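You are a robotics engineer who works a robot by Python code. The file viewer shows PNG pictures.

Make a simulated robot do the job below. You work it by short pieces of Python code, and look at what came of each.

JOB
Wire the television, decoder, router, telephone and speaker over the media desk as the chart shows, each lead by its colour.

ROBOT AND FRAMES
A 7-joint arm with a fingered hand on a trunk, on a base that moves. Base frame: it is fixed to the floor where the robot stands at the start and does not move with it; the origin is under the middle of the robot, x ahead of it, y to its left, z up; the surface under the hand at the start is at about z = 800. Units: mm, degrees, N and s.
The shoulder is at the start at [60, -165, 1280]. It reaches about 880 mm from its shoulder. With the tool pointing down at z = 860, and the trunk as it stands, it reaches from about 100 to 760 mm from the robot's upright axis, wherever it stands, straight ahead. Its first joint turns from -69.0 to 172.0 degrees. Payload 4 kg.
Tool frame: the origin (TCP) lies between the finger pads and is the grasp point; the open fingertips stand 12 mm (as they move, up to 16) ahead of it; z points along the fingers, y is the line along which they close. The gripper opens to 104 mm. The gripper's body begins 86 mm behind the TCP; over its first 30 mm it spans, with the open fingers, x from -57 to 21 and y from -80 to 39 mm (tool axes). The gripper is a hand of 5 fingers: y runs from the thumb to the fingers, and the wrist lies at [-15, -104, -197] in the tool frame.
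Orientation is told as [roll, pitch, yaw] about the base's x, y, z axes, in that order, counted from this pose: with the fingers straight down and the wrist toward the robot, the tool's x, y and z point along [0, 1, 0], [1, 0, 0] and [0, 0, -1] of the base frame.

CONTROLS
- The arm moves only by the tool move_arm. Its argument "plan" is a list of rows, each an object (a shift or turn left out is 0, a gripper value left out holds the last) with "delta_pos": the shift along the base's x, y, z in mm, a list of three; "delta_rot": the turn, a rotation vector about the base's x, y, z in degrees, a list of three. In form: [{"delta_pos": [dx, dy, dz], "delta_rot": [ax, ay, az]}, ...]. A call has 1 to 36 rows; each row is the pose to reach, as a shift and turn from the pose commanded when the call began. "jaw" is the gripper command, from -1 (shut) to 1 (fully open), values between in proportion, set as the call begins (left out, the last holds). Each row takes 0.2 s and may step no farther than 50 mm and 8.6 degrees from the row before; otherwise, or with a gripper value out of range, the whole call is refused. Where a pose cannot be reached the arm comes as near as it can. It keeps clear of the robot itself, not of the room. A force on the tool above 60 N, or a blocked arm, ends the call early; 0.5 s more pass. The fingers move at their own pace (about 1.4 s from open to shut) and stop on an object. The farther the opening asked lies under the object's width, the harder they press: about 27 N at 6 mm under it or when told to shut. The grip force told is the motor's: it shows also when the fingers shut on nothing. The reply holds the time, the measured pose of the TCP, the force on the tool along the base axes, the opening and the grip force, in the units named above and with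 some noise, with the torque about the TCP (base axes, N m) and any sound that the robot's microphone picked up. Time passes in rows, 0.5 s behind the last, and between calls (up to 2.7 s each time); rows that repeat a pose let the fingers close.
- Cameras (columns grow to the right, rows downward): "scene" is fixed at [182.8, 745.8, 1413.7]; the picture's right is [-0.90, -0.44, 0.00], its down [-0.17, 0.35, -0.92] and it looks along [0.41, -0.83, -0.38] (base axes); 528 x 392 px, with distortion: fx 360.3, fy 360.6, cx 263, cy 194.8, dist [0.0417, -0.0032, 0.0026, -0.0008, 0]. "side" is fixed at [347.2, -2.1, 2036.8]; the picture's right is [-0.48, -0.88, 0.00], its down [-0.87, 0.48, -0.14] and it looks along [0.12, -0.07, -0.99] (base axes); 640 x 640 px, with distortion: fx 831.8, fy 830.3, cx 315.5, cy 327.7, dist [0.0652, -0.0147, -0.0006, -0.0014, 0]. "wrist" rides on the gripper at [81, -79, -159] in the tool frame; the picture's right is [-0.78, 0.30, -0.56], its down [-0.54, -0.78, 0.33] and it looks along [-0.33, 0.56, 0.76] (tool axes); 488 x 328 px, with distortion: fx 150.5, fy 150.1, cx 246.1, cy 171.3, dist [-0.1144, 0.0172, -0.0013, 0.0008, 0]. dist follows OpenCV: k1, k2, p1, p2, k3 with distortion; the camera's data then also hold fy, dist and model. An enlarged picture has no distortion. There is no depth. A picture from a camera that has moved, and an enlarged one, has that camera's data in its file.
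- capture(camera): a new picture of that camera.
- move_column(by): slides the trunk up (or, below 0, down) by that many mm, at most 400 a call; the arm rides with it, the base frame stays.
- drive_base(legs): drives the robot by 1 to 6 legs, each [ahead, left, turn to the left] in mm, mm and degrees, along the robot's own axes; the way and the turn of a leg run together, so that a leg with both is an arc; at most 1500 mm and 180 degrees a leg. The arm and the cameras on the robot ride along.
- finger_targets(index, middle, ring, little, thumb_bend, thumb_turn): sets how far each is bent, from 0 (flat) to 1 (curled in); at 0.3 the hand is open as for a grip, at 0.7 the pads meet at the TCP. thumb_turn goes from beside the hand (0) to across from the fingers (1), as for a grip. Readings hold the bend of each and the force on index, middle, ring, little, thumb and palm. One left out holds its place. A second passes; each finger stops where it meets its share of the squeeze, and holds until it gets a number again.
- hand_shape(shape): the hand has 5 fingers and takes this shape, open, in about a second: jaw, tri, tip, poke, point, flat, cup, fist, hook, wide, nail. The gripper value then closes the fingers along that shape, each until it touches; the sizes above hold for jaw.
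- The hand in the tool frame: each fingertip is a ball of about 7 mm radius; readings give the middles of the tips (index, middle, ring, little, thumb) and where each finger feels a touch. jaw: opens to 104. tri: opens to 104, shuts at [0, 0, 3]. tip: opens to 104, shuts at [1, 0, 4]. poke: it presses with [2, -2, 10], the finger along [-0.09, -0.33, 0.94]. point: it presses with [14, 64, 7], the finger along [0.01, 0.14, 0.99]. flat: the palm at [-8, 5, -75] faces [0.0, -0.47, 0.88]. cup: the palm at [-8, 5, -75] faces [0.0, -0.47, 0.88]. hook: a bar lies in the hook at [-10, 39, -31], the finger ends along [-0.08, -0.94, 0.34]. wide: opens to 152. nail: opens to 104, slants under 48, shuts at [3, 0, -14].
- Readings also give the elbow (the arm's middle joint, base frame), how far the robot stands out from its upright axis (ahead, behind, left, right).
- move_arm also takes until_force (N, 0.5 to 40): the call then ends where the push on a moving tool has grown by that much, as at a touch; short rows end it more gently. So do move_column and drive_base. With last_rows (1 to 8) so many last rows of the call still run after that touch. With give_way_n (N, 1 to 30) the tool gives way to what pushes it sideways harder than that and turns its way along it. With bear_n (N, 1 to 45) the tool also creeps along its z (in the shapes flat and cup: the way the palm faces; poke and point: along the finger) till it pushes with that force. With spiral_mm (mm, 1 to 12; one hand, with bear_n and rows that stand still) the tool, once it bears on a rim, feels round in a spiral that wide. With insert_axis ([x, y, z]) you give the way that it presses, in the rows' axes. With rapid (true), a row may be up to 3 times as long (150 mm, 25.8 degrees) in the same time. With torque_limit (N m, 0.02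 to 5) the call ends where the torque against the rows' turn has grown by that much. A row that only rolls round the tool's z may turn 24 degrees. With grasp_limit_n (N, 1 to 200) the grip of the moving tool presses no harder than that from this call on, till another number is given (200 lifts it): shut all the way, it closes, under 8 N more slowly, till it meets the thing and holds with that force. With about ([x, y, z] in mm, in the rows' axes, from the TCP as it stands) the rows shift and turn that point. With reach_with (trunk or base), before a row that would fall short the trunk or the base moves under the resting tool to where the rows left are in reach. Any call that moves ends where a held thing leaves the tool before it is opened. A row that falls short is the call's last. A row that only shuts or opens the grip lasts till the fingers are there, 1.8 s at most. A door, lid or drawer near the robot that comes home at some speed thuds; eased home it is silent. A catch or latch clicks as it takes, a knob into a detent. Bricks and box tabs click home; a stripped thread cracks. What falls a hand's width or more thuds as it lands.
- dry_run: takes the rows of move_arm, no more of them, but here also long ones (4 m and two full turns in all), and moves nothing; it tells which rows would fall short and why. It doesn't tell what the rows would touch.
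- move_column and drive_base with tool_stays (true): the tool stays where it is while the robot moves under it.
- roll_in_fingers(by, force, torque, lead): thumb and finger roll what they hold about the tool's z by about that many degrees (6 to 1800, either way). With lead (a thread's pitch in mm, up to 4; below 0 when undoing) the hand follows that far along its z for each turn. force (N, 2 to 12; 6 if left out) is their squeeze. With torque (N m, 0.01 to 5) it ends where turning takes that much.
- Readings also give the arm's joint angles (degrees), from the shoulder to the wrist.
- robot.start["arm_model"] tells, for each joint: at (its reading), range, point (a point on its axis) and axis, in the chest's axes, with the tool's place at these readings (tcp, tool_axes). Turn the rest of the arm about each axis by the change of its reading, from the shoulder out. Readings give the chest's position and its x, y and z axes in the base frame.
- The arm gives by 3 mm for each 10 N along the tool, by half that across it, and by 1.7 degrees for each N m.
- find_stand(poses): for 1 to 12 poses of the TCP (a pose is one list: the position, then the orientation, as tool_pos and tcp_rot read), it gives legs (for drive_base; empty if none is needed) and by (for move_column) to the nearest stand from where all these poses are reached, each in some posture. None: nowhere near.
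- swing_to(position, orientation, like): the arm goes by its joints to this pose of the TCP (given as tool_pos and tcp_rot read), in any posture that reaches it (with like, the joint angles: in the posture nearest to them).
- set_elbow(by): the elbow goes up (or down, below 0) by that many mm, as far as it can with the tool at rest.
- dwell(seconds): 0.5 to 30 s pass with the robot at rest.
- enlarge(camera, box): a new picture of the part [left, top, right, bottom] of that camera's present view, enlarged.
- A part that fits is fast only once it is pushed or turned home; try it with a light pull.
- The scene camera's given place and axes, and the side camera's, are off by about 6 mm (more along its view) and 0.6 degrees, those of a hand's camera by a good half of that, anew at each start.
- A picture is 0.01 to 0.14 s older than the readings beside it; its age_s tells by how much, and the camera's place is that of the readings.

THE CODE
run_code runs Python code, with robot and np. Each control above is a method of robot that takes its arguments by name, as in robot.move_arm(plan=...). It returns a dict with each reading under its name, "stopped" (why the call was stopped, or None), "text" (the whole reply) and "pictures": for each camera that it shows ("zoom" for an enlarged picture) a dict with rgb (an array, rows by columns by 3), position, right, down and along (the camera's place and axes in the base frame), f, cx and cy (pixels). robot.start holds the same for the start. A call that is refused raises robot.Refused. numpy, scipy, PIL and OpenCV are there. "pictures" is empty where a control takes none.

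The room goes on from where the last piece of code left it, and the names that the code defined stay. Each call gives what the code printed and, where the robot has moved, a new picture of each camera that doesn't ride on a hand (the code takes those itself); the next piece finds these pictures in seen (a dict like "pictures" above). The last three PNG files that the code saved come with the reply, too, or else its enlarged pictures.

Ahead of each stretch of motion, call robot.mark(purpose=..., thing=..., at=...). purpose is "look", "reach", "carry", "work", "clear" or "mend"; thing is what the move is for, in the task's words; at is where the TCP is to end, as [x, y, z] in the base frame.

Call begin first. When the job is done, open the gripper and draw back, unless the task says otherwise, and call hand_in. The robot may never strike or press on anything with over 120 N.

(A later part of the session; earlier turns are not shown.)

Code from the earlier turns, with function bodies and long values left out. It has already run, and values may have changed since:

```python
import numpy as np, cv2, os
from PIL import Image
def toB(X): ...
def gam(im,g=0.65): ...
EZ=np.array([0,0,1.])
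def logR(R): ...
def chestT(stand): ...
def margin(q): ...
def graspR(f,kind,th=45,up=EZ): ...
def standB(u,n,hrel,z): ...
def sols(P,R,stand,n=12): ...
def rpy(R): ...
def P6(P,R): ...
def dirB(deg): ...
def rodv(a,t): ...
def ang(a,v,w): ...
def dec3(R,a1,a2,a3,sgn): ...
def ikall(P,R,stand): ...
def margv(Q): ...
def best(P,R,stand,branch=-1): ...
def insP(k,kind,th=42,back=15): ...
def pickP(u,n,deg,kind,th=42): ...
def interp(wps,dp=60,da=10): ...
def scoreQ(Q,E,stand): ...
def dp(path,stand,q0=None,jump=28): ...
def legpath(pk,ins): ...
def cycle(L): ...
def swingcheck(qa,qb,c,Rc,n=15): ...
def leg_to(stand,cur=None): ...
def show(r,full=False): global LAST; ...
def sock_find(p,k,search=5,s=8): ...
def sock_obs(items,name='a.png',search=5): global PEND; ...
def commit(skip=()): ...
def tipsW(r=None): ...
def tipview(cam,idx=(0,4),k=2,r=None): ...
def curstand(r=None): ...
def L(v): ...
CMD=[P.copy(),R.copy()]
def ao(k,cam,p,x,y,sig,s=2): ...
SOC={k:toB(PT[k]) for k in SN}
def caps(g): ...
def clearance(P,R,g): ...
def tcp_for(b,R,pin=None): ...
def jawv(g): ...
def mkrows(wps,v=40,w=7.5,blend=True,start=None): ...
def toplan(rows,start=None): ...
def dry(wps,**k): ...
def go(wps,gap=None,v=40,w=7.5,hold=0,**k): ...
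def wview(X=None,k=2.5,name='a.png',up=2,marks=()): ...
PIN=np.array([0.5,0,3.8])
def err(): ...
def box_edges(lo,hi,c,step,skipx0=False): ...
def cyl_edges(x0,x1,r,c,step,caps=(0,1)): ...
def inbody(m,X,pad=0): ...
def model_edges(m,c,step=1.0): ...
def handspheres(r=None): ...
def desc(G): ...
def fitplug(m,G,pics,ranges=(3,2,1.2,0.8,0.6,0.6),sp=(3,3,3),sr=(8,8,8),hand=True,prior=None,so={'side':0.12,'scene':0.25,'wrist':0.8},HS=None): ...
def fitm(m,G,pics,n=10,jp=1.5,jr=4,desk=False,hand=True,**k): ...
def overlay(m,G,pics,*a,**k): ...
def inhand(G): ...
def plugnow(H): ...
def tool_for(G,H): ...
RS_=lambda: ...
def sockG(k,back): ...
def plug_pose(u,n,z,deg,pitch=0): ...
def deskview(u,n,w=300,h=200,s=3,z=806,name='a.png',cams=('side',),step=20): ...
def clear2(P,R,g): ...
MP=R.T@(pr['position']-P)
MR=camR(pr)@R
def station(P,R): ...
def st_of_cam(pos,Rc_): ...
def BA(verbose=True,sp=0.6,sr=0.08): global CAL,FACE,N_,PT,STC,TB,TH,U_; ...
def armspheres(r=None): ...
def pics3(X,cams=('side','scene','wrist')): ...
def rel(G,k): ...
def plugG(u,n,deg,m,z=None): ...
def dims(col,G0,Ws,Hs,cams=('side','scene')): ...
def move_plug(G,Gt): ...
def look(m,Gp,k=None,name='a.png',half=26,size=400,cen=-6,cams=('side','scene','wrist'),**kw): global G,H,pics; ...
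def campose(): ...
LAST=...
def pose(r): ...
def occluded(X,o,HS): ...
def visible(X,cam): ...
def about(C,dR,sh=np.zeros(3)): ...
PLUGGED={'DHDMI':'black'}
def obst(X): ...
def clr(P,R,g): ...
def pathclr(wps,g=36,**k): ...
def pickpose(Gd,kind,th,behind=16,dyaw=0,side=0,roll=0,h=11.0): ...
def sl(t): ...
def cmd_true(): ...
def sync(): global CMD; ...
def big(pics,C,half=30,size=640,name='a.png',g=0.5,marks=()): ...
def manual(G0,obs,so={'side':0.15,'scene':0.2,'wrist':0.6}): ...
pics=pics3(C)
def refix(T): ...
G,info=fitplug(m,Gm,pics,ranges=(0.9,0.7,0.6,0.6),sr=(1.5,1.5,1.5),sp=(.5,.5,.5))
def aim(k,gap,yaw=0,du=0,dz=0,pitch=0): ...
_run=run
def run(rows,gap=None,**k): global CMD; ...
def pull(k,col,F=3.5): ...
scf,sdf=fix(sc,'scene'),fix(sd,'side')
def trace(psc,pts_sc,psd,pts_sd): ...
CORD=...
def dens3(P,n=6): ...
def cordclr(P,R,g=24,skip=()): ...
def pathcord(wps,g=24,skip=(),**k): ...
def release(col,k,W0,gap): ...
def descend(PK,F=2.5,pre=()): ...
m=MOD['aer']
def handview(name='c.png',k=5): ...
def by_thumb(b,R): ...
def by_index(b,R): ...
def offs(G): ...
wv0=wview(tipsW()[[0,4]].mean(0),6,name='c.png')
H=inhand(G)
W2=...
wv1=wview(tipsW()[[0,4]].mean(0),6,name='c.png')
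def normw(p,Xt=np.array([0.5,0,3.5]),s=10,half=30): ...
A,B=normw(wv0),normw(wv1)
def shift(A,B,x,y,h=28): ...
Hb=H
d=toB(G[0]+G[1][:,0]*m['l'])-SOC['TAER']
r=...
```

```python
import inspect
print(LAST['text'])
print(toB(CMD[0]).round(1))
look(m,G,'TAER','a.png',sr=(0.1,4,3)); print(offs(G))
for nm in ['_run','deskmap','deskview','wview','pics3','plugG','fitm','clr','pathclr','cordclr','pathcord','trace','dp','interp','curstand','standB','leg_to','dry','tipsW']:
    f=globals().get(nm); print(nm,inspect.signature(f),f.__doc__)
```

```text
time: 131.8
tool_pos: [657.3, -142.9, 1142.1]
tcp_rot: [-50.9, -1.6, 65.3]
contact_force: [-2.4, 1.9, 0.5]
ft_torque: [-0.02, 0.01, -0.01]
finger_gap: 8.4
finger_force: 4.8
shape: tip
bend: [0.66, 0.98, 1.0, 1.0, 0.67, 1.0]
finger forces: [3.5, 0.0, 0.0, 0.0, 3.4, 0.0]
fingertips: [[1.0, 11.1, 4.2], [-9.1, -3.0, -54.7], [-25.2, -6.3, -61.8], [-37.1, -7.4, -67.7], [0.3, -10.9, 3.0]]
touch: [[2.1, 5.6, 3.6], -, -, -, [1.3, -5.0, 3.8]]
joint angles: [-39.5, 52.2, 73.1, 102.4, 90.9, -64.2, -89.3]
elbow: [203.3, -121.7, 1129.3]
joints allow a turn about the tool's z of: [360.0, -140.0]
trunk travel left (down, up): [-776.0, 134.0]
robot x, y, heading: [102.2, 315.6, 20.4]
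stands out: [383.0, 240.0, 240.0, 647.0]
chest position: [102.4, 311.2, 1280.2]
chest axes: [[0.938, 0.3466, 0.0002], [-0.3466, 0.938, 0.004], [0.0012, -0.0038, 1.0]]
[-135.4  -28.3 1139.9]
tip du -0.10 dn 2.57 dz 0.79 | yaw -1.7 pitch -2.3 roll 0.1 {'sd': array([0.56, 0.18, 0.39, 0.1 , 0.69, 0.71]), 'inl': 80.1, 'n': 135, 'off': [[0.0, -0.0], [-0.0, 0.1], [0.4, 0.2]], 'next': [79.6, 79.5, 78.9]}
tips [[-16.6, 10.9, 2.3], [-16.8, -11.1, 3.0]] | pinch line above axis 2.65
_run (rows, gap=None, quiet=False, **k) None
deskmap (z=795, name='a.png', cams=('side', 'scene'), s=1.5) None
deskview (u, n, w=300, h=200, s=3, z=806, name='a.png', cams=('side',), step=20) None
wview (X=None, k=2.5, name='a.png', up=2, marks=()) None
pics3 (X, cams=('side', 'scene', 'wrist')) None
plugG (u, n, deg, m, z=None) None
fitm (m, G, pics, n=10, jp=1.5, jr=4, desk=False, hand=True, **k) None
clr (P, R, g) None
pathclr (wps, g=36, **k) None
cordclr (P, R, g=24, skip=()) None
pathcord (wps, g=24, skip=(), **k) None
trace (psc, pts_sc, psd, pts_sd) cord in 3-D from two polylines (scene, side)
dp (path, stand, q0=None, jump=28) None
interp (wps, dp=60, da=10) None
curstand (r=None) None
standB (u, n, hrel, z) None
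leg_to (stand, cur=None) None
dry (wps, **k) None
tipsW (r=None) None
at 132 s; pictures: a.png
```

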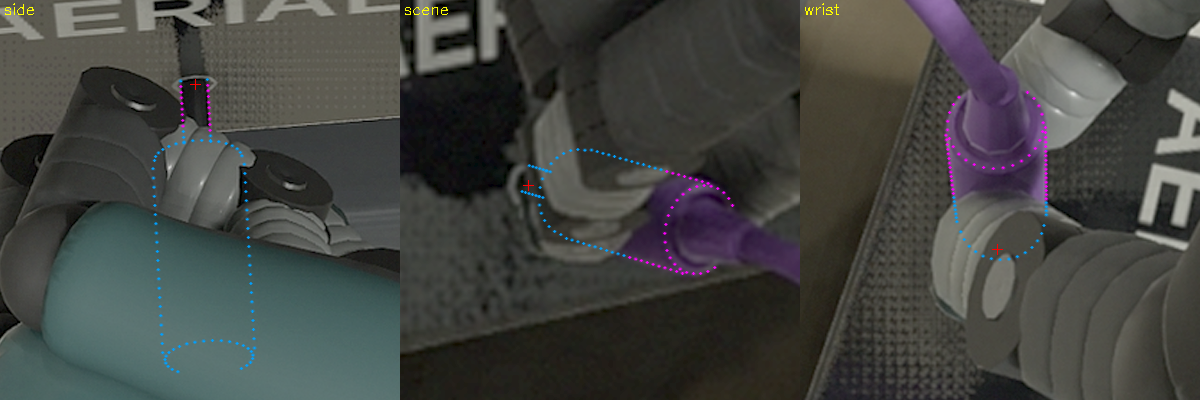

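```python
robot.mark(purpose='work',thing='purple plug into television AERIAL',at=L(CMD[0]+N_*11-EZ*1.5))
P,R=CMD; sh=U_*0.6-EZ*1.5
rows=[(P+sh*0.6,R),(P+sh+N_*0.5,R)]+[(P+sh+N_*(0.5+1.0*i),R) for i in range(1,8)]
r=run(rows,until_force=4.5,grasp_limit_n=12)
look(m,plugnow(H),'TAER','a.png',sr=(0.1,4,3)); print(offs(G))
```

```text
(resynced, off by 5.2 mm 0.3 deg)
t 134.6 stop: stopped in row 9: the force on the tool changed by as much as was asked; the commanded pose now lies on the row's line, as far along as the tool got | B [-134.6  -25.6 1140.5] F(u,n,z) [ 0.3 -4.6  1.4] gap 8.0 grip 11.9 q [-39, 53, 72, 101, 91, -64, -90] elb [  29. -450. 1130.]
   > touch: [[1.0, 5.8, 4.0], -, -, -, [1.8, -5.8, 3.9]]
   > joints allow a turn about the tool's z of: [360.0, -140.0]
   > stopped in row 9: the force on the tool changed by as much as was asked; the commanded pose now lies on the row's line, as far along as the tool got
tip du 0.09 dn 6.32 dz -2.16 | yaw -2.0 pitch -1.6 roll 0.0 {'sd': array([0.64, 0.31, 0.4 , 0.1 , 0.75, 0.87]), 'inl': 44.5, 'n': 118, 'off': [[-0.0, 0.0], [-0.0, -0.0], [-0.4, -0.0]], 'next': [37.3, 32.4, 32.1]}
tips [[-17.0, 10.2, 4.2], [-17.2, -9.7, 5.9]] | pinch line above axis 5.02
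at 135 s; pictures: scene, side, a.png
```

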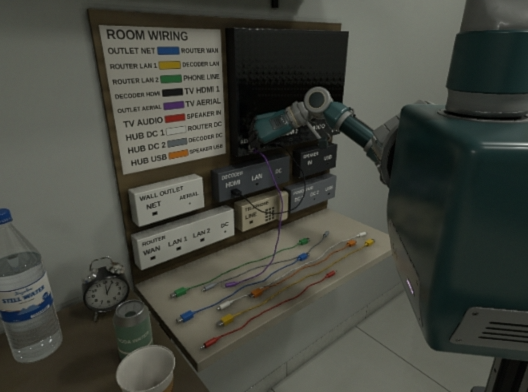

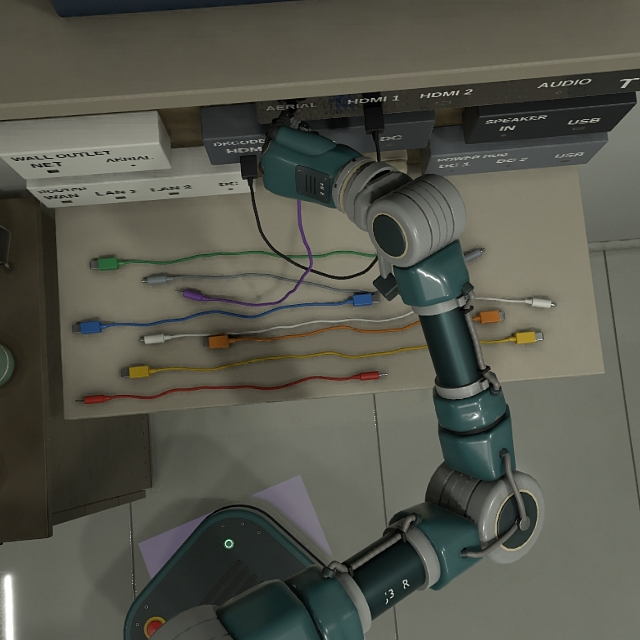

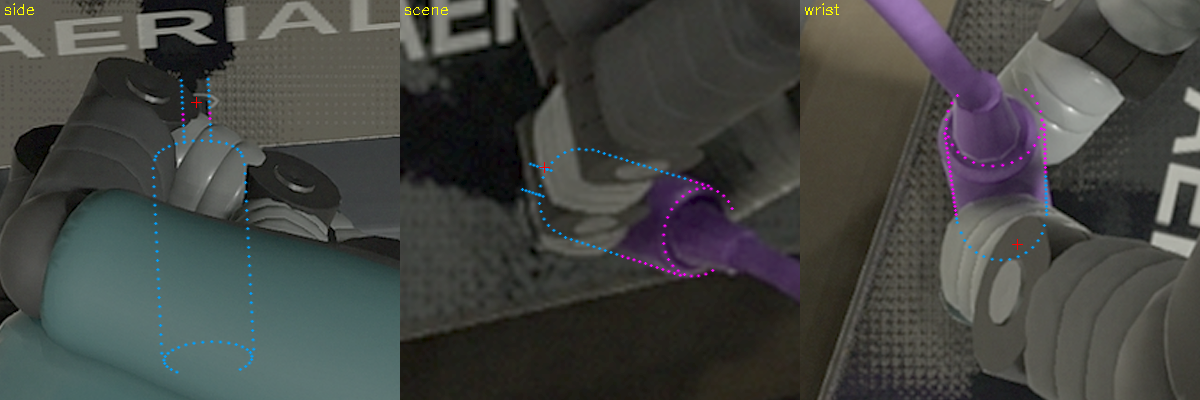

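```python
for yw in (-2,-6,-10):
    Gp=aim('TAER',-6,yaw=yw,pitch=-1)
    G1,info=fitm(m,Gp,pics,sr=(0.1,4,4),sp=(2,0.7,0.7),so={'side':0.15,'scene':0.2,'wrist':0.5}); print(rel(G1,'TAER'),info['inl'],info['n'])
overlay(m,G1,pics,'a.png',half=26,size=400,cen=-6,marks=[PT['TAER']]); print(offs(G1)); print(LAST['text'])
```

```text
tip du -0.19 dn 7.39 dz 0.05 | yaw -0.0 pitch 2.5 roll -0.0 54.4 109
tip du 0.15 dn 6.40 dz 0.08 | yaw -2.9 pitch 3.5 roll -0.1 36.4 110
tip du -1.33 dn 5.81 dz 0.57 | yaw -2.4 pitch 1.9 roll -0.1 32.7 114
tips [[-16.3, 8.5, 3.3], [-16.3, -11.3, 5.0]] | pinch line above axis 4.00
time: 134.6
tool_pos: [660.8, -144.3, 1140.5]
tcp_rot: [-50.8, -1.6, 65.3]
contact_force: [-4.3, 1.6, 1.4]
ft_torque: [0.0, -0.02, -0.01]
finger_gap: 8.0
finger_force: 11.9
shape: tip
bend: [0.67, 1.0, 1.0, 1.0, 0.67, 1.0]
finger forces: [11.0, 0.0, 0.0, 0.1, 10.7, 0.0]
fingertips: [[1.1, 10.2, 3.8], [-9.1, -2.8, -58.3], [-25.2, -4.9, -64.7], [-36.9, -6.4, -70.1], [-0.3, -9.6, 1.9]]
touch: [[1.0, 5.8, 4.0], -, -, -, [1.8, -5.8, 3.9]]
joint angles: [-39.0, 52.6, 72.2, 101.3, 90.9, -63.8, -90.0]
elbow: [206.2, -123.0, 1130.4]
joints allow a turn about the tool's z of: [360.0, -140.0]
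trunk travel left (down, up): [-776.0, 134.0]
robot x, y, heading: [102.2, 315.6, 20.4]
stands out: [384.0, 240.0, 240.0, 651.0]
chest position: [103.6, 311.9, 1280.4]
chest axes: [[0.938, 0.3467, 0.0005], [-0.3467, 0.938, 0.0038], [0.0008, -0.0037, 1.0]]
stopped in row 9: the force on the tool changed by as much as was asked; the commanded pose now lies on the row's line, as far along as the tool got
at 135 s; pictures: a.png
```

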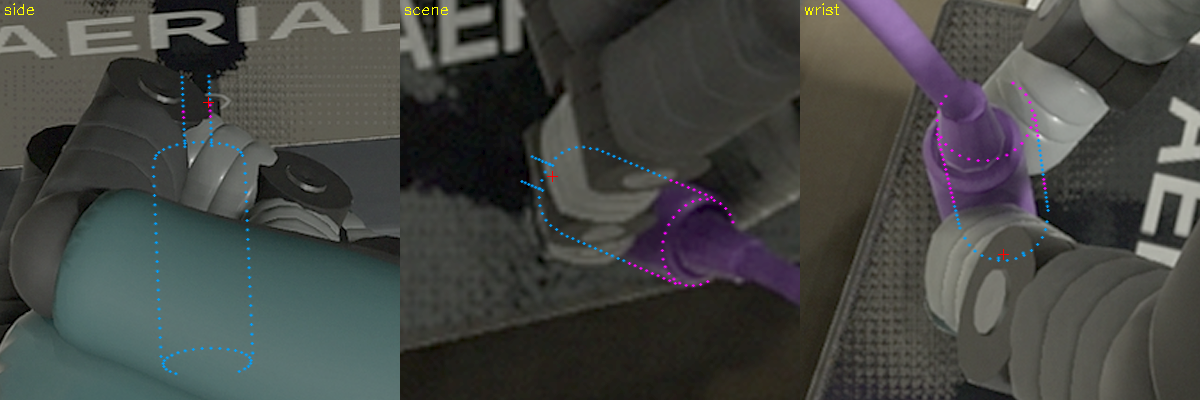

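```python
res=[]
for dn in (5,7,9):
  for yw in (-6,0,5):
    for pt in (-4,3):
        Gp=aim('TAER',-dn,yaw=yw,pitch=pt)
        G1,info=fitm(m,Gp,pics,n=3,sr=(0.1,4,4),sp=(2,0.8,0.8),so={'side':0.15,'scene':0.2,'wrist':0.5}); res.append((info['inl'],info['n'],G1))
res.sort(key=lambda t:-t[0])
for a,b,G1 in res[:6]: print(rel(G1,'TAER'),a,b)
G1=res[0][2]
overlay(m,G1,pics,'a.png',half=26,size=520,cen=-6,marks=[PT['TAER']]); print(offs(G1))
```

```text
tip du -0.39 dn 4.62 dz -0.83 | yaw 2.4 pitch 0.5 roll -0.1 57.9 116
tip du -0.17 dn 7.58 dz -0.78 | yaw 0.2 pitch 1.4 roll -0.0 56.4 108
tip du 0.28 dn 4.52 dz -0.67 | yaw 1.8 pitch 0.9 roll 0.1 54.9 116
tip du -0.31 dn 7.58 dz -0.61 | yaw 0.1 pitch 1.7 roll -0.3 54.8 109
tip du -0.13 dn 8.75 dz -0.45 | yaw -0.3 pitch 2.1 roll 0.0 54.0 107
tip du 0.88 dn 7.68 dz -0.43 | yaw -1.1 pitch 2.1 roll 0.3 51.4 107
tips [[-14.3, 11.9, 3.9], [-16.0, -7.9, 5.7]] | pinch line above axis 4.95
at 135 s; pictures: a.png
```

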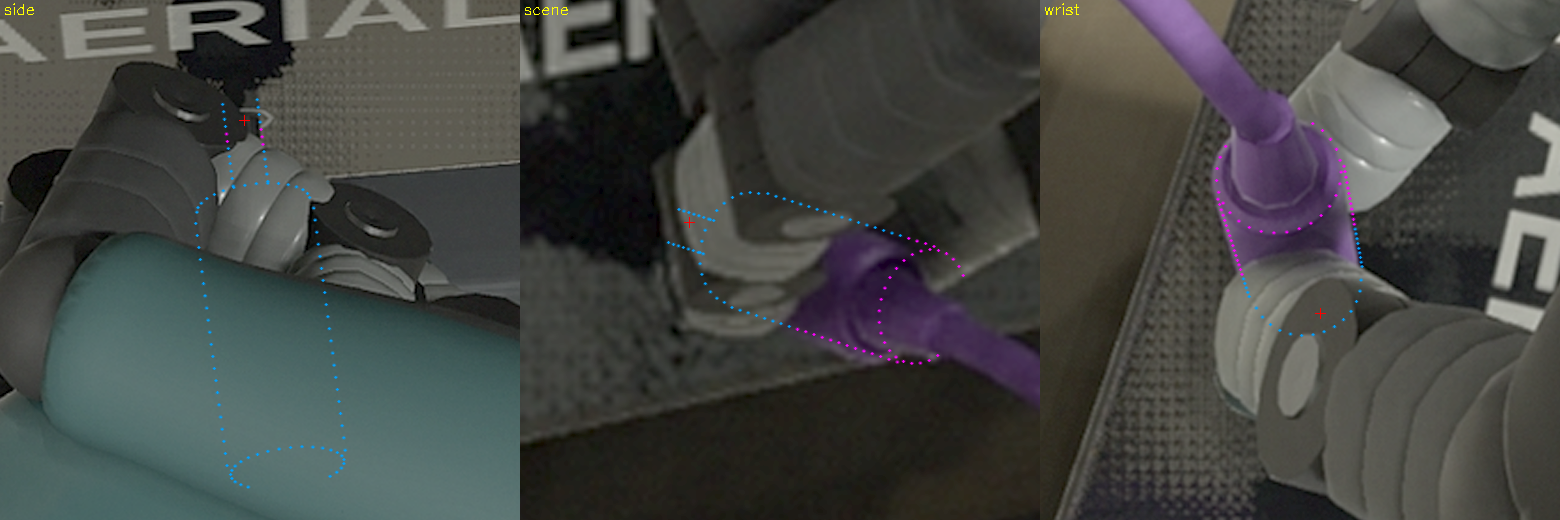

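```python
res=[]
for dn in (9,10.5,12,13):
  for yw in (-4,0,4):
    for pt in (-4,0,4):
        Gp=aim('TAER',-dn,yaw=yw,pitch=pt)
        G1,info=fitm(m,Gp,pics,n=2,sr=(0.1,4,4),sp=(2,0.8,0.8),so={'side':0.15,'scene':0.2,'wrist':0.5}); res.append((info['inl'],info['n'],G1))
res.sort(key=lambda t:-t[0])
for a,b,G1 in res[:6]: print(rel(G1,'TAER'),a,b)
G1=res[0][2]
overlay(m,G1,pics,'a.png',half=26,size=520,cen=-6,marks=[PT['TAER']]); print(offs(G1))
```

```text
tip du -0.20 dn 7.89 dz -0.82 | yaw 0.2 pitch 1.5 roll -0.0 55.4 107
tip du -0.08 dn 9.22 dz -0.62 | yaw -0.4 pitch 1.9 roll 0.0 54.1 114
tip du -0.17 dn 9.21 dz -0.67 | yaw -0.4 pitch 1.8 roll -0.2 52.5 112
tip du -0.17 dn 9.28 dz -0.74 | yaw -0.4 pitch 1.7 roll -0.2 51.9 114
tip du -0.08 dn 8.47 dz -0.06 | yaw -0.4 pitch 2.6 roll 0.0 51.0 104
tip du -0.01 dn 9.45 dz -0.67 | yaw -0.4 pitch 1.9 roll 0.0 50.9 113
tips [[-17.9, 11.0, 4.5], [-18.8, -8.8, 6.2]] | pinch line above axis 5.45
at 135 s; pictures: a.png
```

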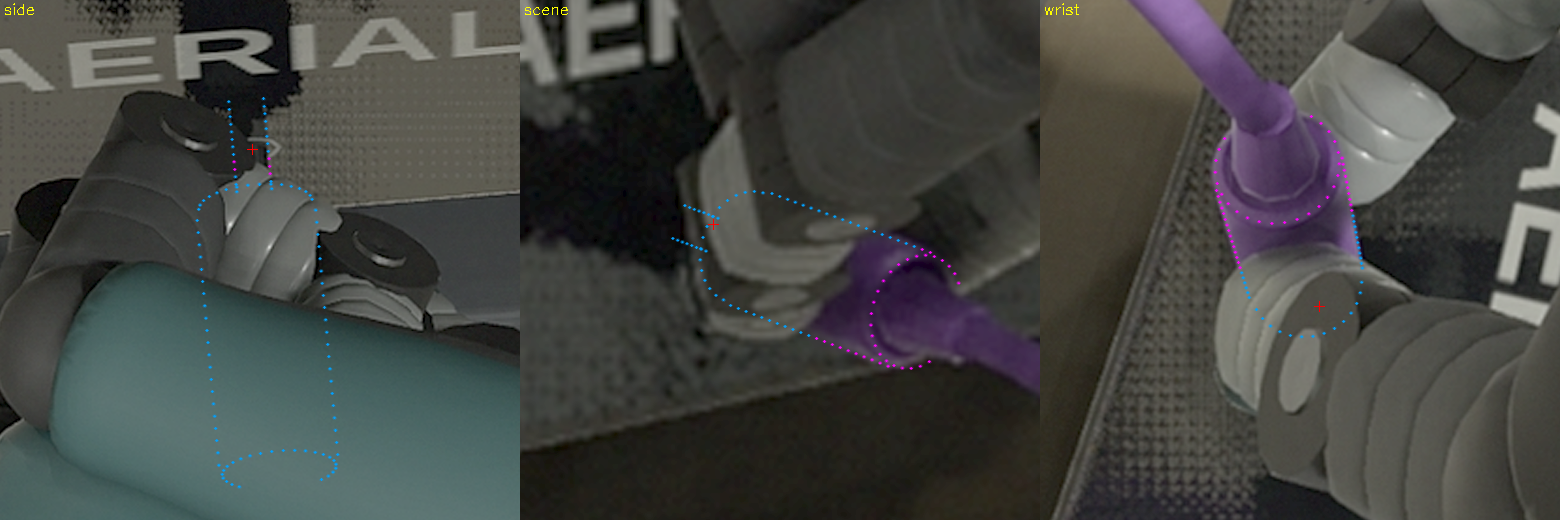

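```python
G=G1; H=inhand(G)
P,R=CMD
rows=[(P+N_*1.3*i,R) for i in range(1,11)]
r=run(rows,until_force=13,grasp_limit_n=18); print(r['finger forces'])
look(m,aim('TAER',-12.5),'TAER','a.png',sr=(0.1,2,2),sp=(2,0.6,0.6),size=520); print(offs(G))
```

```text
(resynced, off by 8.1 mm 0.5 deg)
t 136.8 stop: stopped in row 9: the held thing left the tool; the commanded pose is now the measured one | B [-137.8  -14.4 1145.7] F(u,n,z) [-1.9 -0.1  2.5] gap 3.9 grip 7.0 q [-38, 54, 72, 100, 91, -64, -90] elb [  27. -440. 1129.]
   > joints allow a turn about the tool's z of: [360.0, -140.0]
   > stopped in row 9: the held thing left the tool; the commanded pose is now the measured one
[0.0, 0.0, 0.0, 0.1, 0.0, 0.0]
tip du -0.28 dn 9.59 dz 0.37 | yaw 0.6 pitch 2.4 roll -0.0 {'sd': array([0.6 , 0.33, 0.26, 0.1 , 0.44, 0.53]), 'inl': 87.2, 'n': 155, 'off': [[0.0, 0.0], [0.0, 0.1], [0.5, 0.0]], 'next': [87.0, 86.3, 85.9]}
tips [[-9.6, 8.1, 8.4], [-8.3, 1.8, 14.5]] | pinch line above axis 11.68
at 137 s; pictures: scene, side, a.png
```

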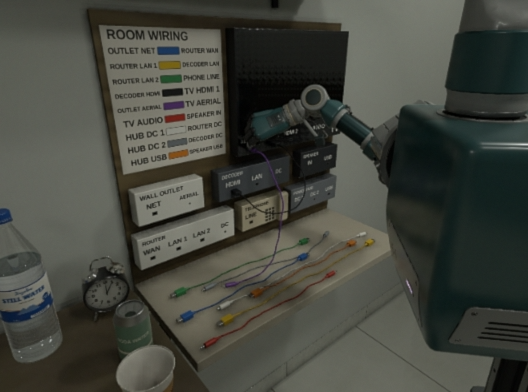

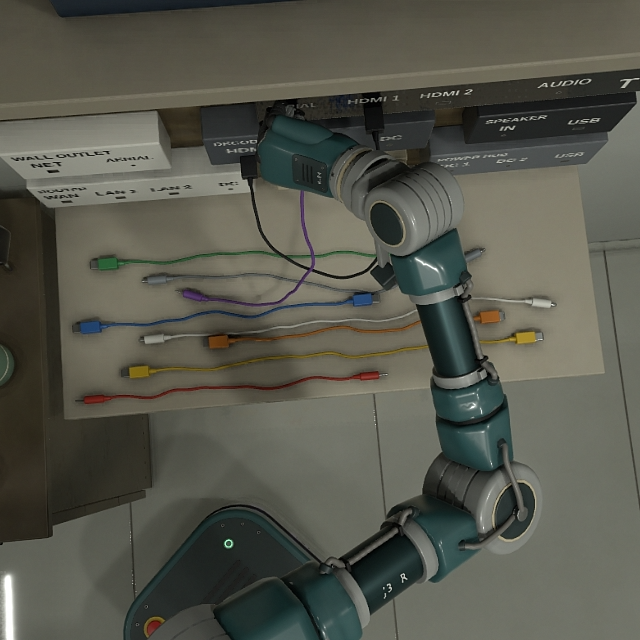

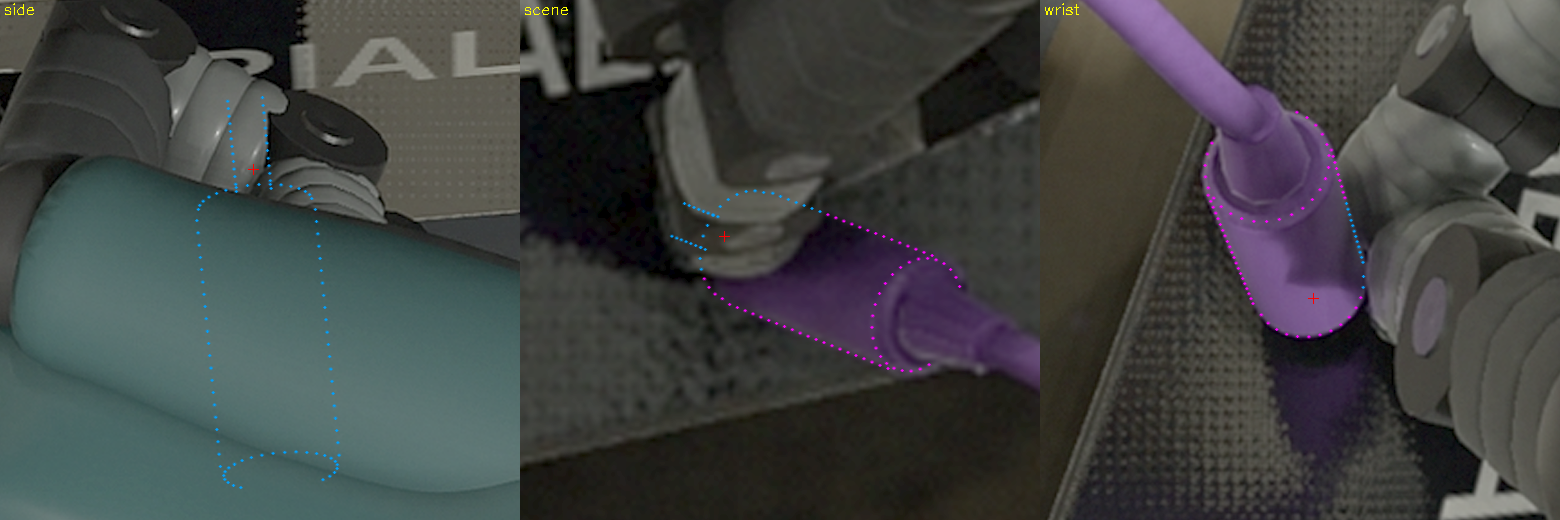

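```python
print(PIN, toB(CMD[0]).round(1))
R=CMD[1]; C=G[0]-G[1][:,0]*17-EZ*0.5; P=C-R@PIN; print(toB(P).round(1), clr(P,R,22), clr(*CMD,22))
robot.mark(purpose='mend',thing='purple plug in television AERIAL, new grip',at=L(P))
Pm=P.copy(); Pm[2]=CMD[0][2]+0.5
r=run(mkrows([(Pm,R)],v=4)+[(Pm,R)]+mkrows([(P,R)],v=3,start=(Pm,R)),gap=21)
look(m,G,'TAER','a.png',sr=(0.1,2,2),sp=(1,0.6,0.6),size=520); print(offs(G)); Pn,Rn=pose(LAST); print(((Pn+Rn@PIN-G[0])@G[1]).round(1))
```

```text
[0.5 0.  3.8] [-134.8  -14.4 1138.4]
[-133.7  -23.  1136.1] (8.6, 2, 99.0) (0.0, 2, 99.0)
   (off by [-2.88 -1.46  4.42] 0.5 deg)
t 138.2 stop: None | B [-136.5  -24.5 1140.5] F(u,n,z) [0.3 0.  0.7] gap 18.8 grip 0.1 q [-38, 53, 72, 101, 91, -64, -90] elb [  27. -451. 1128.]
   > joints allow a turn about the tool's z of: [360.0, -140.0]
tip du -0.54 dn 8.82 dz 0.14 | yaw 1.0 pitch 1.6 roll -0.0 {'sd': array([0.37, 0.24, 0.28, 0.1 , 0.49, 0.72]), 'inl': 87.9, 'n': 160, 'off': [[-0.0, 0.0], [0.0, 0.0], [0.0, -0.1]], 'next': [86.8, 86.5, 86.5]}
tips [[-15.5, 20.0, 3.2], [-18.2, -15.3, 4.6]] | pinch line above axis 4.00
[-17.5   2.8   3.8]
at 138 s; pictures: scene, side, a.png
```

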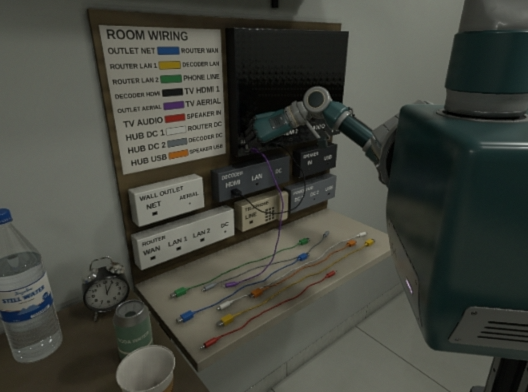

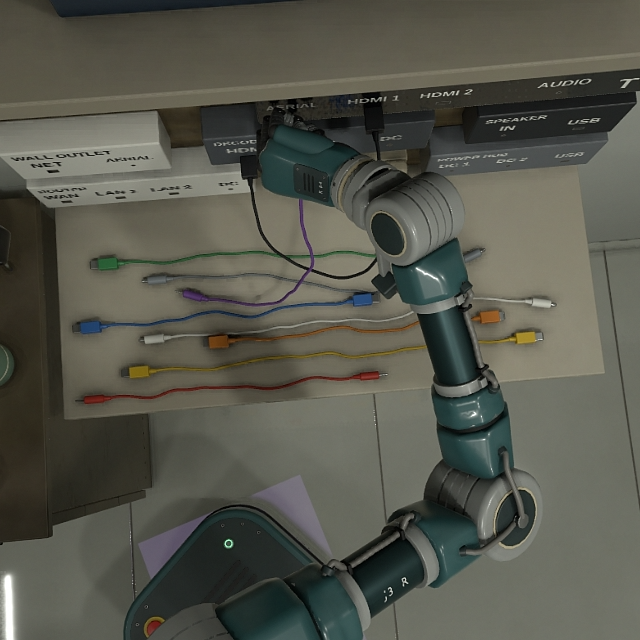

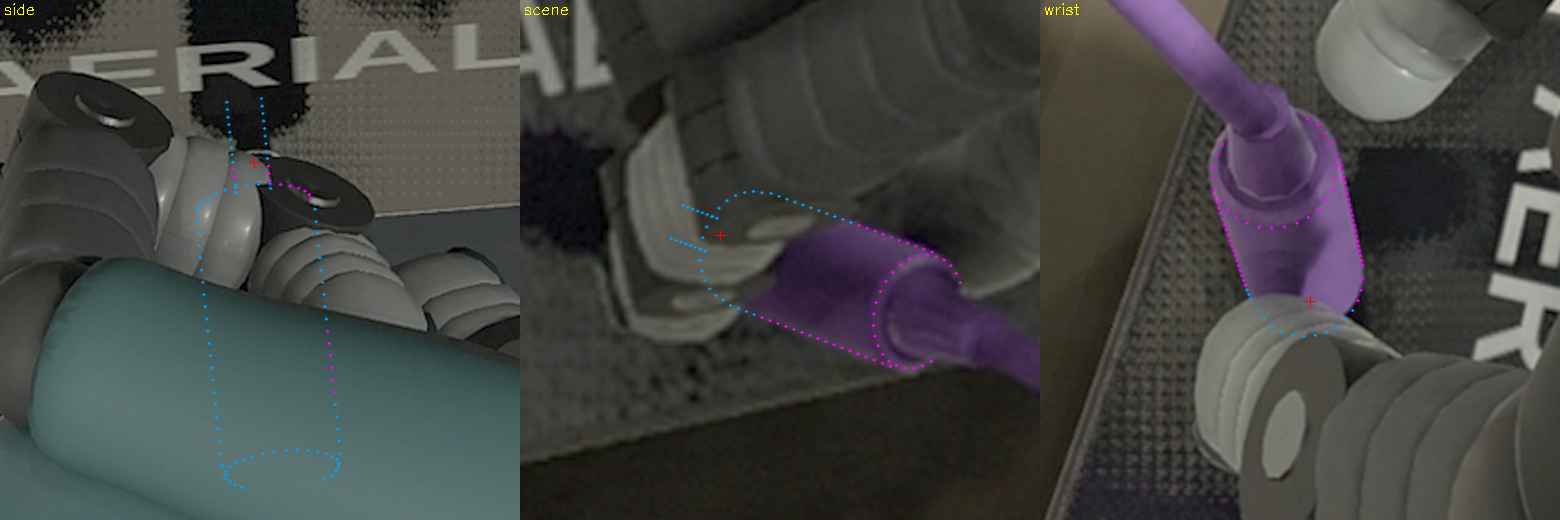

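```python
sync()
R=CMD[1]; C=G[0]-G[1][:,0]*17.5-EZ*0.7; P=C-R@PIN
r=run(mkrows([(P,R)],v=3))
Pn,Rn=pose(LAST); print(((Pn+Rn@PIN-G[0])@G[1]).round(1), offs(G))
```

```text
   (off by [0.45 1.84 1.09] 0.1 deg)
t 139.0 stop: None | B [-133.3  -22.5 1137.1] F(u,n,z) [-0.3 -0.1 -0.8] gap 18.5 grip 0.0 q [-38, 52, 72, 101, 91, -64, -91] elb [  27. -451. 1125.]
   > joints allow a turn about the tool's z of: [360.0, -140.0]
[-15.7  -0.5   0.3] tips [[-13.6, 16.7, -0.2], [-16.3, -18.6, 1.1]] | pinch line above axis 0.42
at 139 s; pictures: scene, side
```

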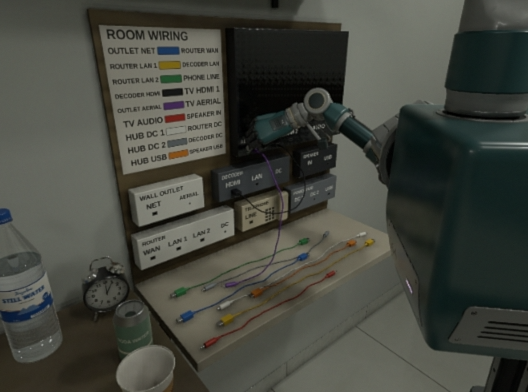

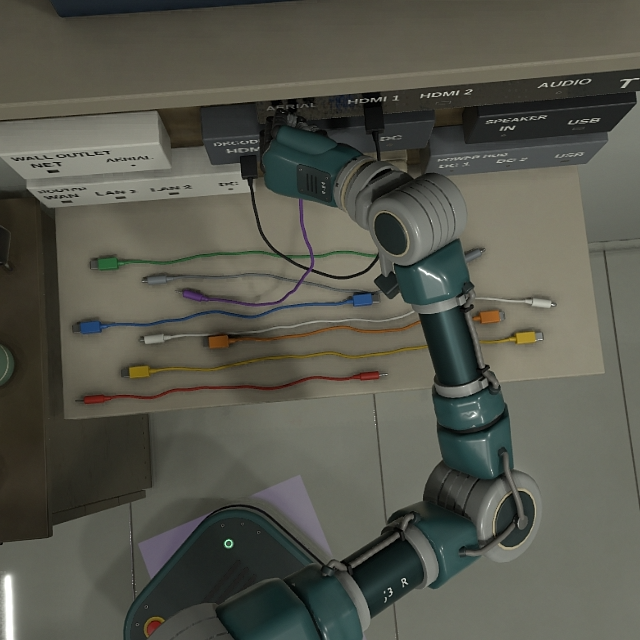

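```python
def run(rows,gap=None,**k):
    global CMD
    P0,R0_=CMD; r=_run(rows,gap,**k)
    if r['stopped'] and 'until_force' in k and 'measured one' not in r['stopped']:   # the commanded pose lies on the rows' line
        Pm=pose(r)[0]; W=[(P0,R0_)]+rows; bst=None
        for (A,Ra_),(B,Rb_) in zip(W[:-1],W[1:]):
            d=B-A; s=np.clip((Pm-A)@d/max(d@d,1e-9),0,1); e=np.linalg.norm(A+s*d-Pm)
            if bst is None or e<bst[0]-1e-6: bst=(e,A+s*d,Rb_)
        CMD=[bst[1],bst[2]]
    return r
robot.mark(purpose='work',thing='purple plug into television AERIAL',at=L(CMD[0]+N_*5))
r=run([tuple(CMD)],gap=0,grasp_limit_n=22); print(r['finger forces'],offs(G))
P,R=CMD
r=run([(P+N_*1.3*i,R) for i in range(1,11)],until_force=16); print(r['finger forces'])
look(m,aim('TAER',-12.5),'TAER','a.png',sr=(0.1,2,2),sp=(2,0.6,0.6),size=520); print(offs(G))
```

```text
(off by [0.09 1.9  1.09] 0.1 deg)
t 140.8 stop: None | B [-133.6  -22.4 1137.1] F(u,n,z) [-1.8  2.1 -0.8] gap 4.8 grip 22.7 q [-38, 52, 72, 101, 91, -64, -91] elb [  27. -451. 1125.]
   > mean force: [0.31, 0.71, 0.1]
   > touch: [[1.7, 5.9, 3.2], -, -, -, [0.9, -7.8, 2.6]]
   > joints allow a turn about the tool's z of: [360.0, -140.0]
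[20.9, 0.0, 0.0, 0.1, 20.0, 0.0] tips [[-15.4, 9.1, -0.5], [-17.5, -10.7, 1.7]] | pinch line above axis 0.48
   (off by [-0.67 -4.66  1.79] 0.4 deg)
t 143.1 stop: None | B [-134.4  -16.  1137.8] F(u,n,z) [ -1.7 -10.    1.5] gap 4.7 grip 22.2 q [-38, 54, 71, 99, 92, -64, -92] elb [  24. -445. 1130.]
   > touch: [[1.5, 4.8, 3.7], -, -, -, [2.0, -6.4, 2.9]]
   > joints allow a turn about the tool's z of: [360.0, -140.0]
   > heard: snap
[22.9, 0.0, 0.1, 0.1, 21.3, 0.1]
tip du -0.30 dn 13.04 dz 0.39 | yaw 1.4 pitch 1.8 roll -0.0 {'sd': array([0.57, 0.48, 0.35, 0.1 , 0.65, 1.08]), 'inl': 58.3, 'n': 116, 'off': [[0.0, 0.0], [-0.0, 0.1], [0.3, 0.2]], 'next': [57.7, 57.7, 57.6]}
tips [[-13.1, 10.2, -0.1], [-14.6, -10.5, 0.2]] | pinch line above axis 0.05
at 143 s; pictures: scene, side, a.png
```

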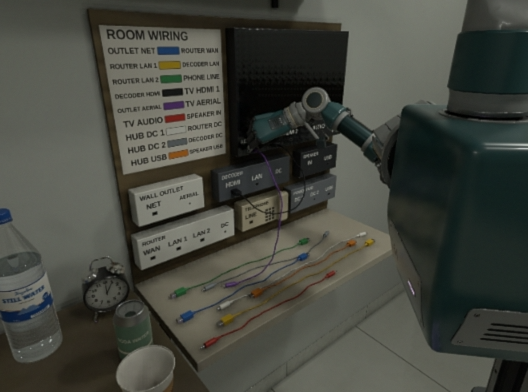

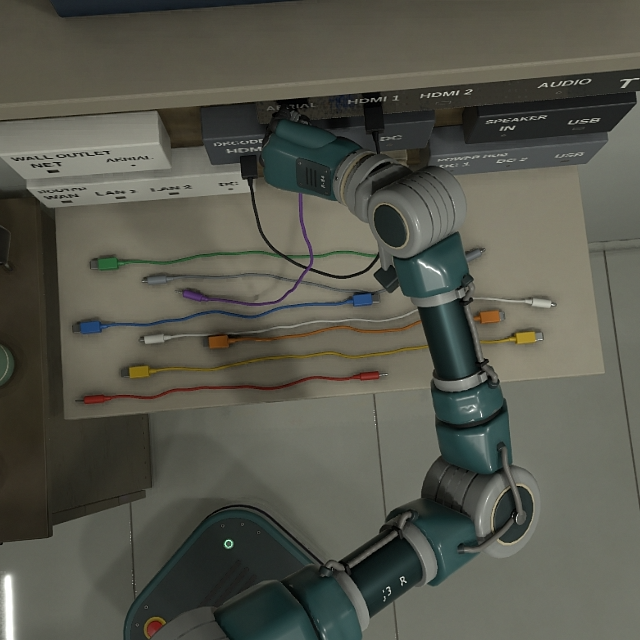

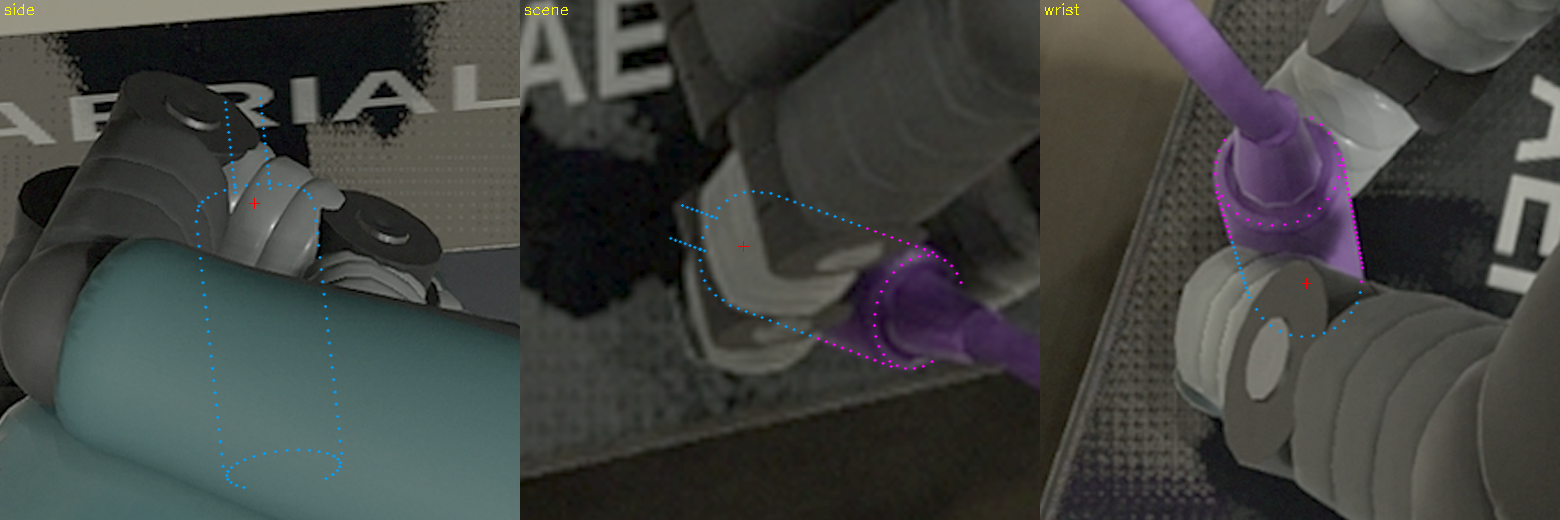

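```python
r=pull('TAER','purple'); PLUGGED['TAER']='purple'
look(m,aim('TAER',-13),'TAER','a.png',sr=(0.1,2,2),sp=(2,0.6,0.6),size=400)
deskview(-290,-150,360,240,s=3.5,name='b.png')
```

```text
(off by [-0.63  1.68  1.79] 0.2 deg)
t 144.7 stop: None | B [-134.3  -18.8 1137.8] F(u,n,z) [-3.4  2.4  0.9] gap 4.3 grip 21.8 q [-38, 53, 72, 100, 91, -64, -91] elb [  26. -446. 1127.]
   > touch: [[1.5, 5.3, 3.2], -, -, -, [1.2, -6.9, 2.9]]
   > joints allow a turn about the tool's z of: [360.0, -140.0]
tip du -0.29 dn 11.82 dz 0.80 | yaw -0.9 pitch 2.0 roll 0.0 {'sd': array([0.55, 0.49, 0.35, 0.1 , 0.66, 1.08]), 'inl': 54.0, 'n': 112, 'off': [[0.0, 0.0], [-0.0, 0.0], [0.4, -0.2]], 'next': [54.0, 53.9, 48.0]}
at 145 s; pictures: scene, side, a.png, b.png
```

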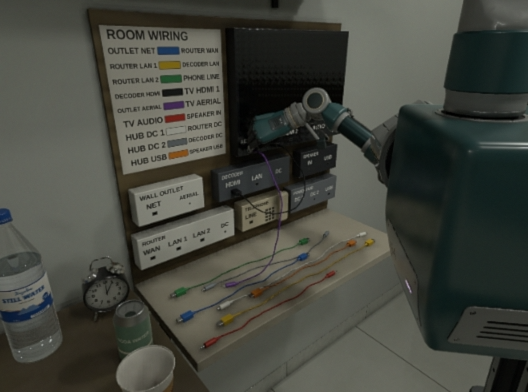

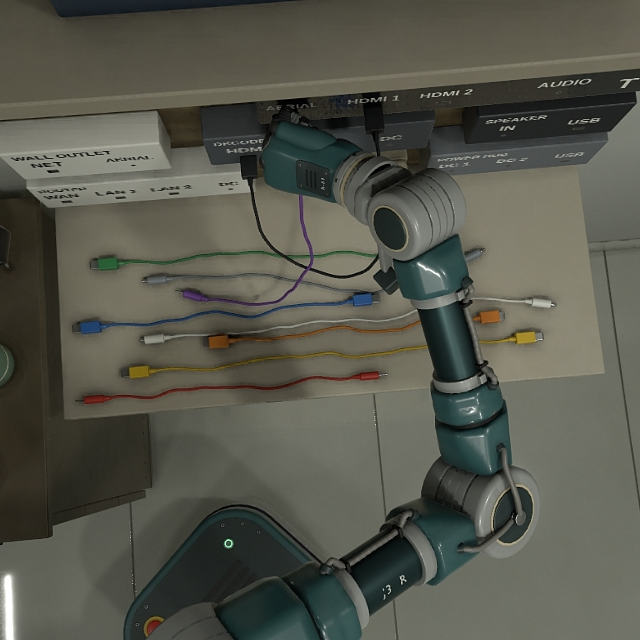

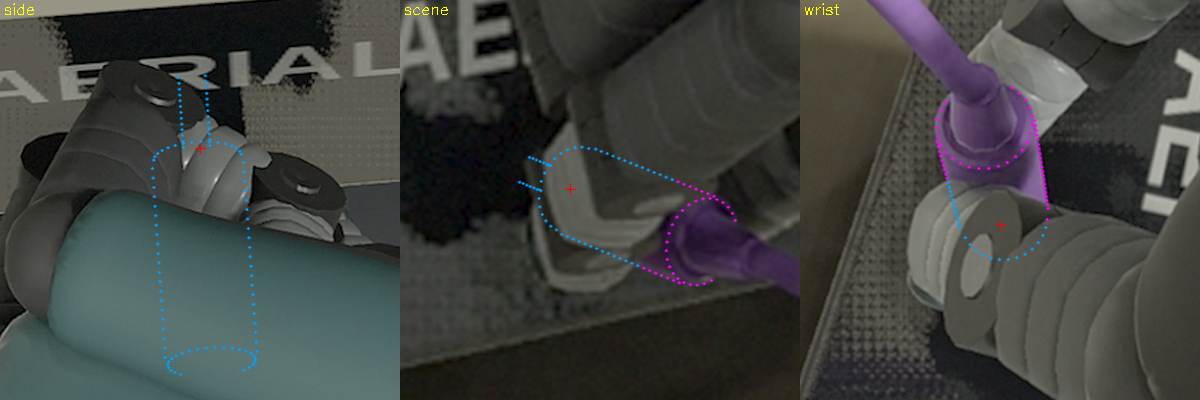

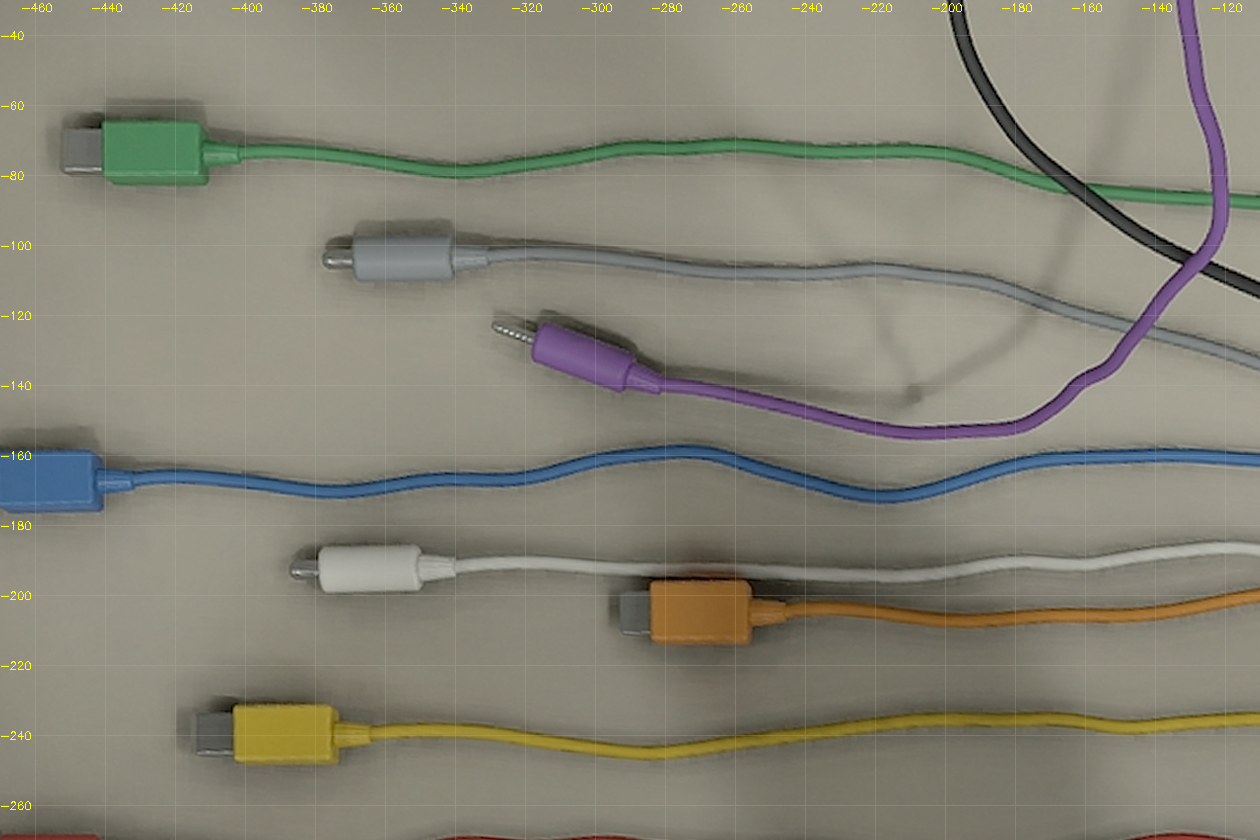

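```python
Gd=plugG(-304,-132,68,m); pk=pics3(Gd[0]-Gd[1][:,0]*10,('side','scene')); Gd,info=fitm(m,Gd,pk,desk=True); print(desc(Gd),info); overlay(m,Gd,pk,'a.png',half=30,size=400,cen=-10)
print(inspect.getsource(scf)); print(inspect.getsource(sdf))
```

```text
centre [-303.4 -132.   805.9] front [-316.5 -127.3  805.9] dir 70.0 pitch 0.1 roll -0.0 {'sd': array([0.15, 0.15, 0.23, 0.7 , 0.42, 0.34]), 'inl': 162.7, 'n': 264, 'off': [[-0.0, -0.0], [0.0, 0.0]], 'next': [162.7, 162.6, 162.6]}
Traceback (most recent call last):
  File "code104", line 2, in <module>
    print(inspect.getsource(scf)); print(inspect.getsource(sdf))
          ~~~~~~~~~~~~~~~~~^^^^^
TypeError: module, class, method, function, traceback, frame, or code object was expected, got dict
at 145 s; pictures: a.png
```

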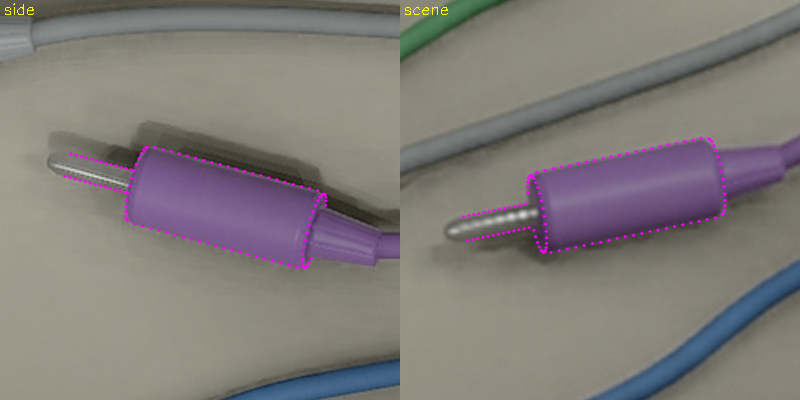

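```python
cp=trace(scf,[(264,153),(272,170),(278,195),(280,220),(280,240),(274,260),(262,273),(250,280),(238,284)],sdf,[(299,160),(301,195),(305,220),(310,250),(307,268),(297,285),(283,298),(260,302),(230,301),(208,297)])
print(cp.round()); CORD['purple']=cp
print(CORD['black'].round())
q0=np.radians(LAST['joint angles']); st=curstand()
for kind,th,dy in [('B',37,0),('B',45,0),('B',37,-15),('A',52,0)]:
    PK=pickpose(Gd,kind,th,behind=16,h=7.5,roll=-1.5,dyaw=dy); print(kind,th,dy,'wrist',toB(PK[0]+PK[1]@np.array([-15,-104,-197])).round(),'clr',clr(*PK,20),cordclr(*PK),'best',best(*PK,st)[0], None if best(*PK,st)[1] is None else np.degrees(best(*PK,st)[1]).round())
```

```text
[[-132.  -68. 1134.]
 [-131. -102. 1093.]
 [-127. -125. 1023.]
 [-130. -137.  951.]
 [-144. -150.  896.]
 [-159. -146.  833.]
 [-206. -151.  810.]
 [-246. -145.  802.]
 [-281. -135.  799.]]
[[-191.  -36. 1014.]
 [-188.  -77.  997.]
 [-176. -109.  984.]
 [-151. -134.  976.]
 [-109. -155.  980.]
 [ -56. -147.  991.]
 [ -54. -156. 1037.]
 [ -42. -135. 1077.]
 [ -43.  -99. 1103.]
 [ -44.  -58. 1132.]]
B 37 0 wrist [-123.  -83.  938.] clr (41.3, 13, 5.5) {'black': (21, 13), 'purple': (6, 13)} best 6.155455291904507 [  65.   66. -141.   54. -155.  -76.  145.]
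B 45 0 wrist [-141.  -76.  958.] clr (30.4, 13, 7.1) {'black': (5, 13), 'purple': (16, 11)} best 9.351851422730519 [  69.   29.  137.   58.  -81. -106.  133.]
B 37 -15 wrist [-116. -131.  938.] clr (86.6, 13, 5.5) {'black': (1, 13), 'purple': (-35, 13)} best 12.427590661463064 [  61.   75. -130.   68. -152.  -61.  145.]
A 52 0 wrist [-211. -280.  953.] clr (101.3, 0, 11.2) {'black': (95, 13), 'purple': (10, 8)} best 38.37928211229041 [-28.  21.  25. 105.  16. -35.  67.]
at 145 s; pictures: none, as the robot has not moved
```

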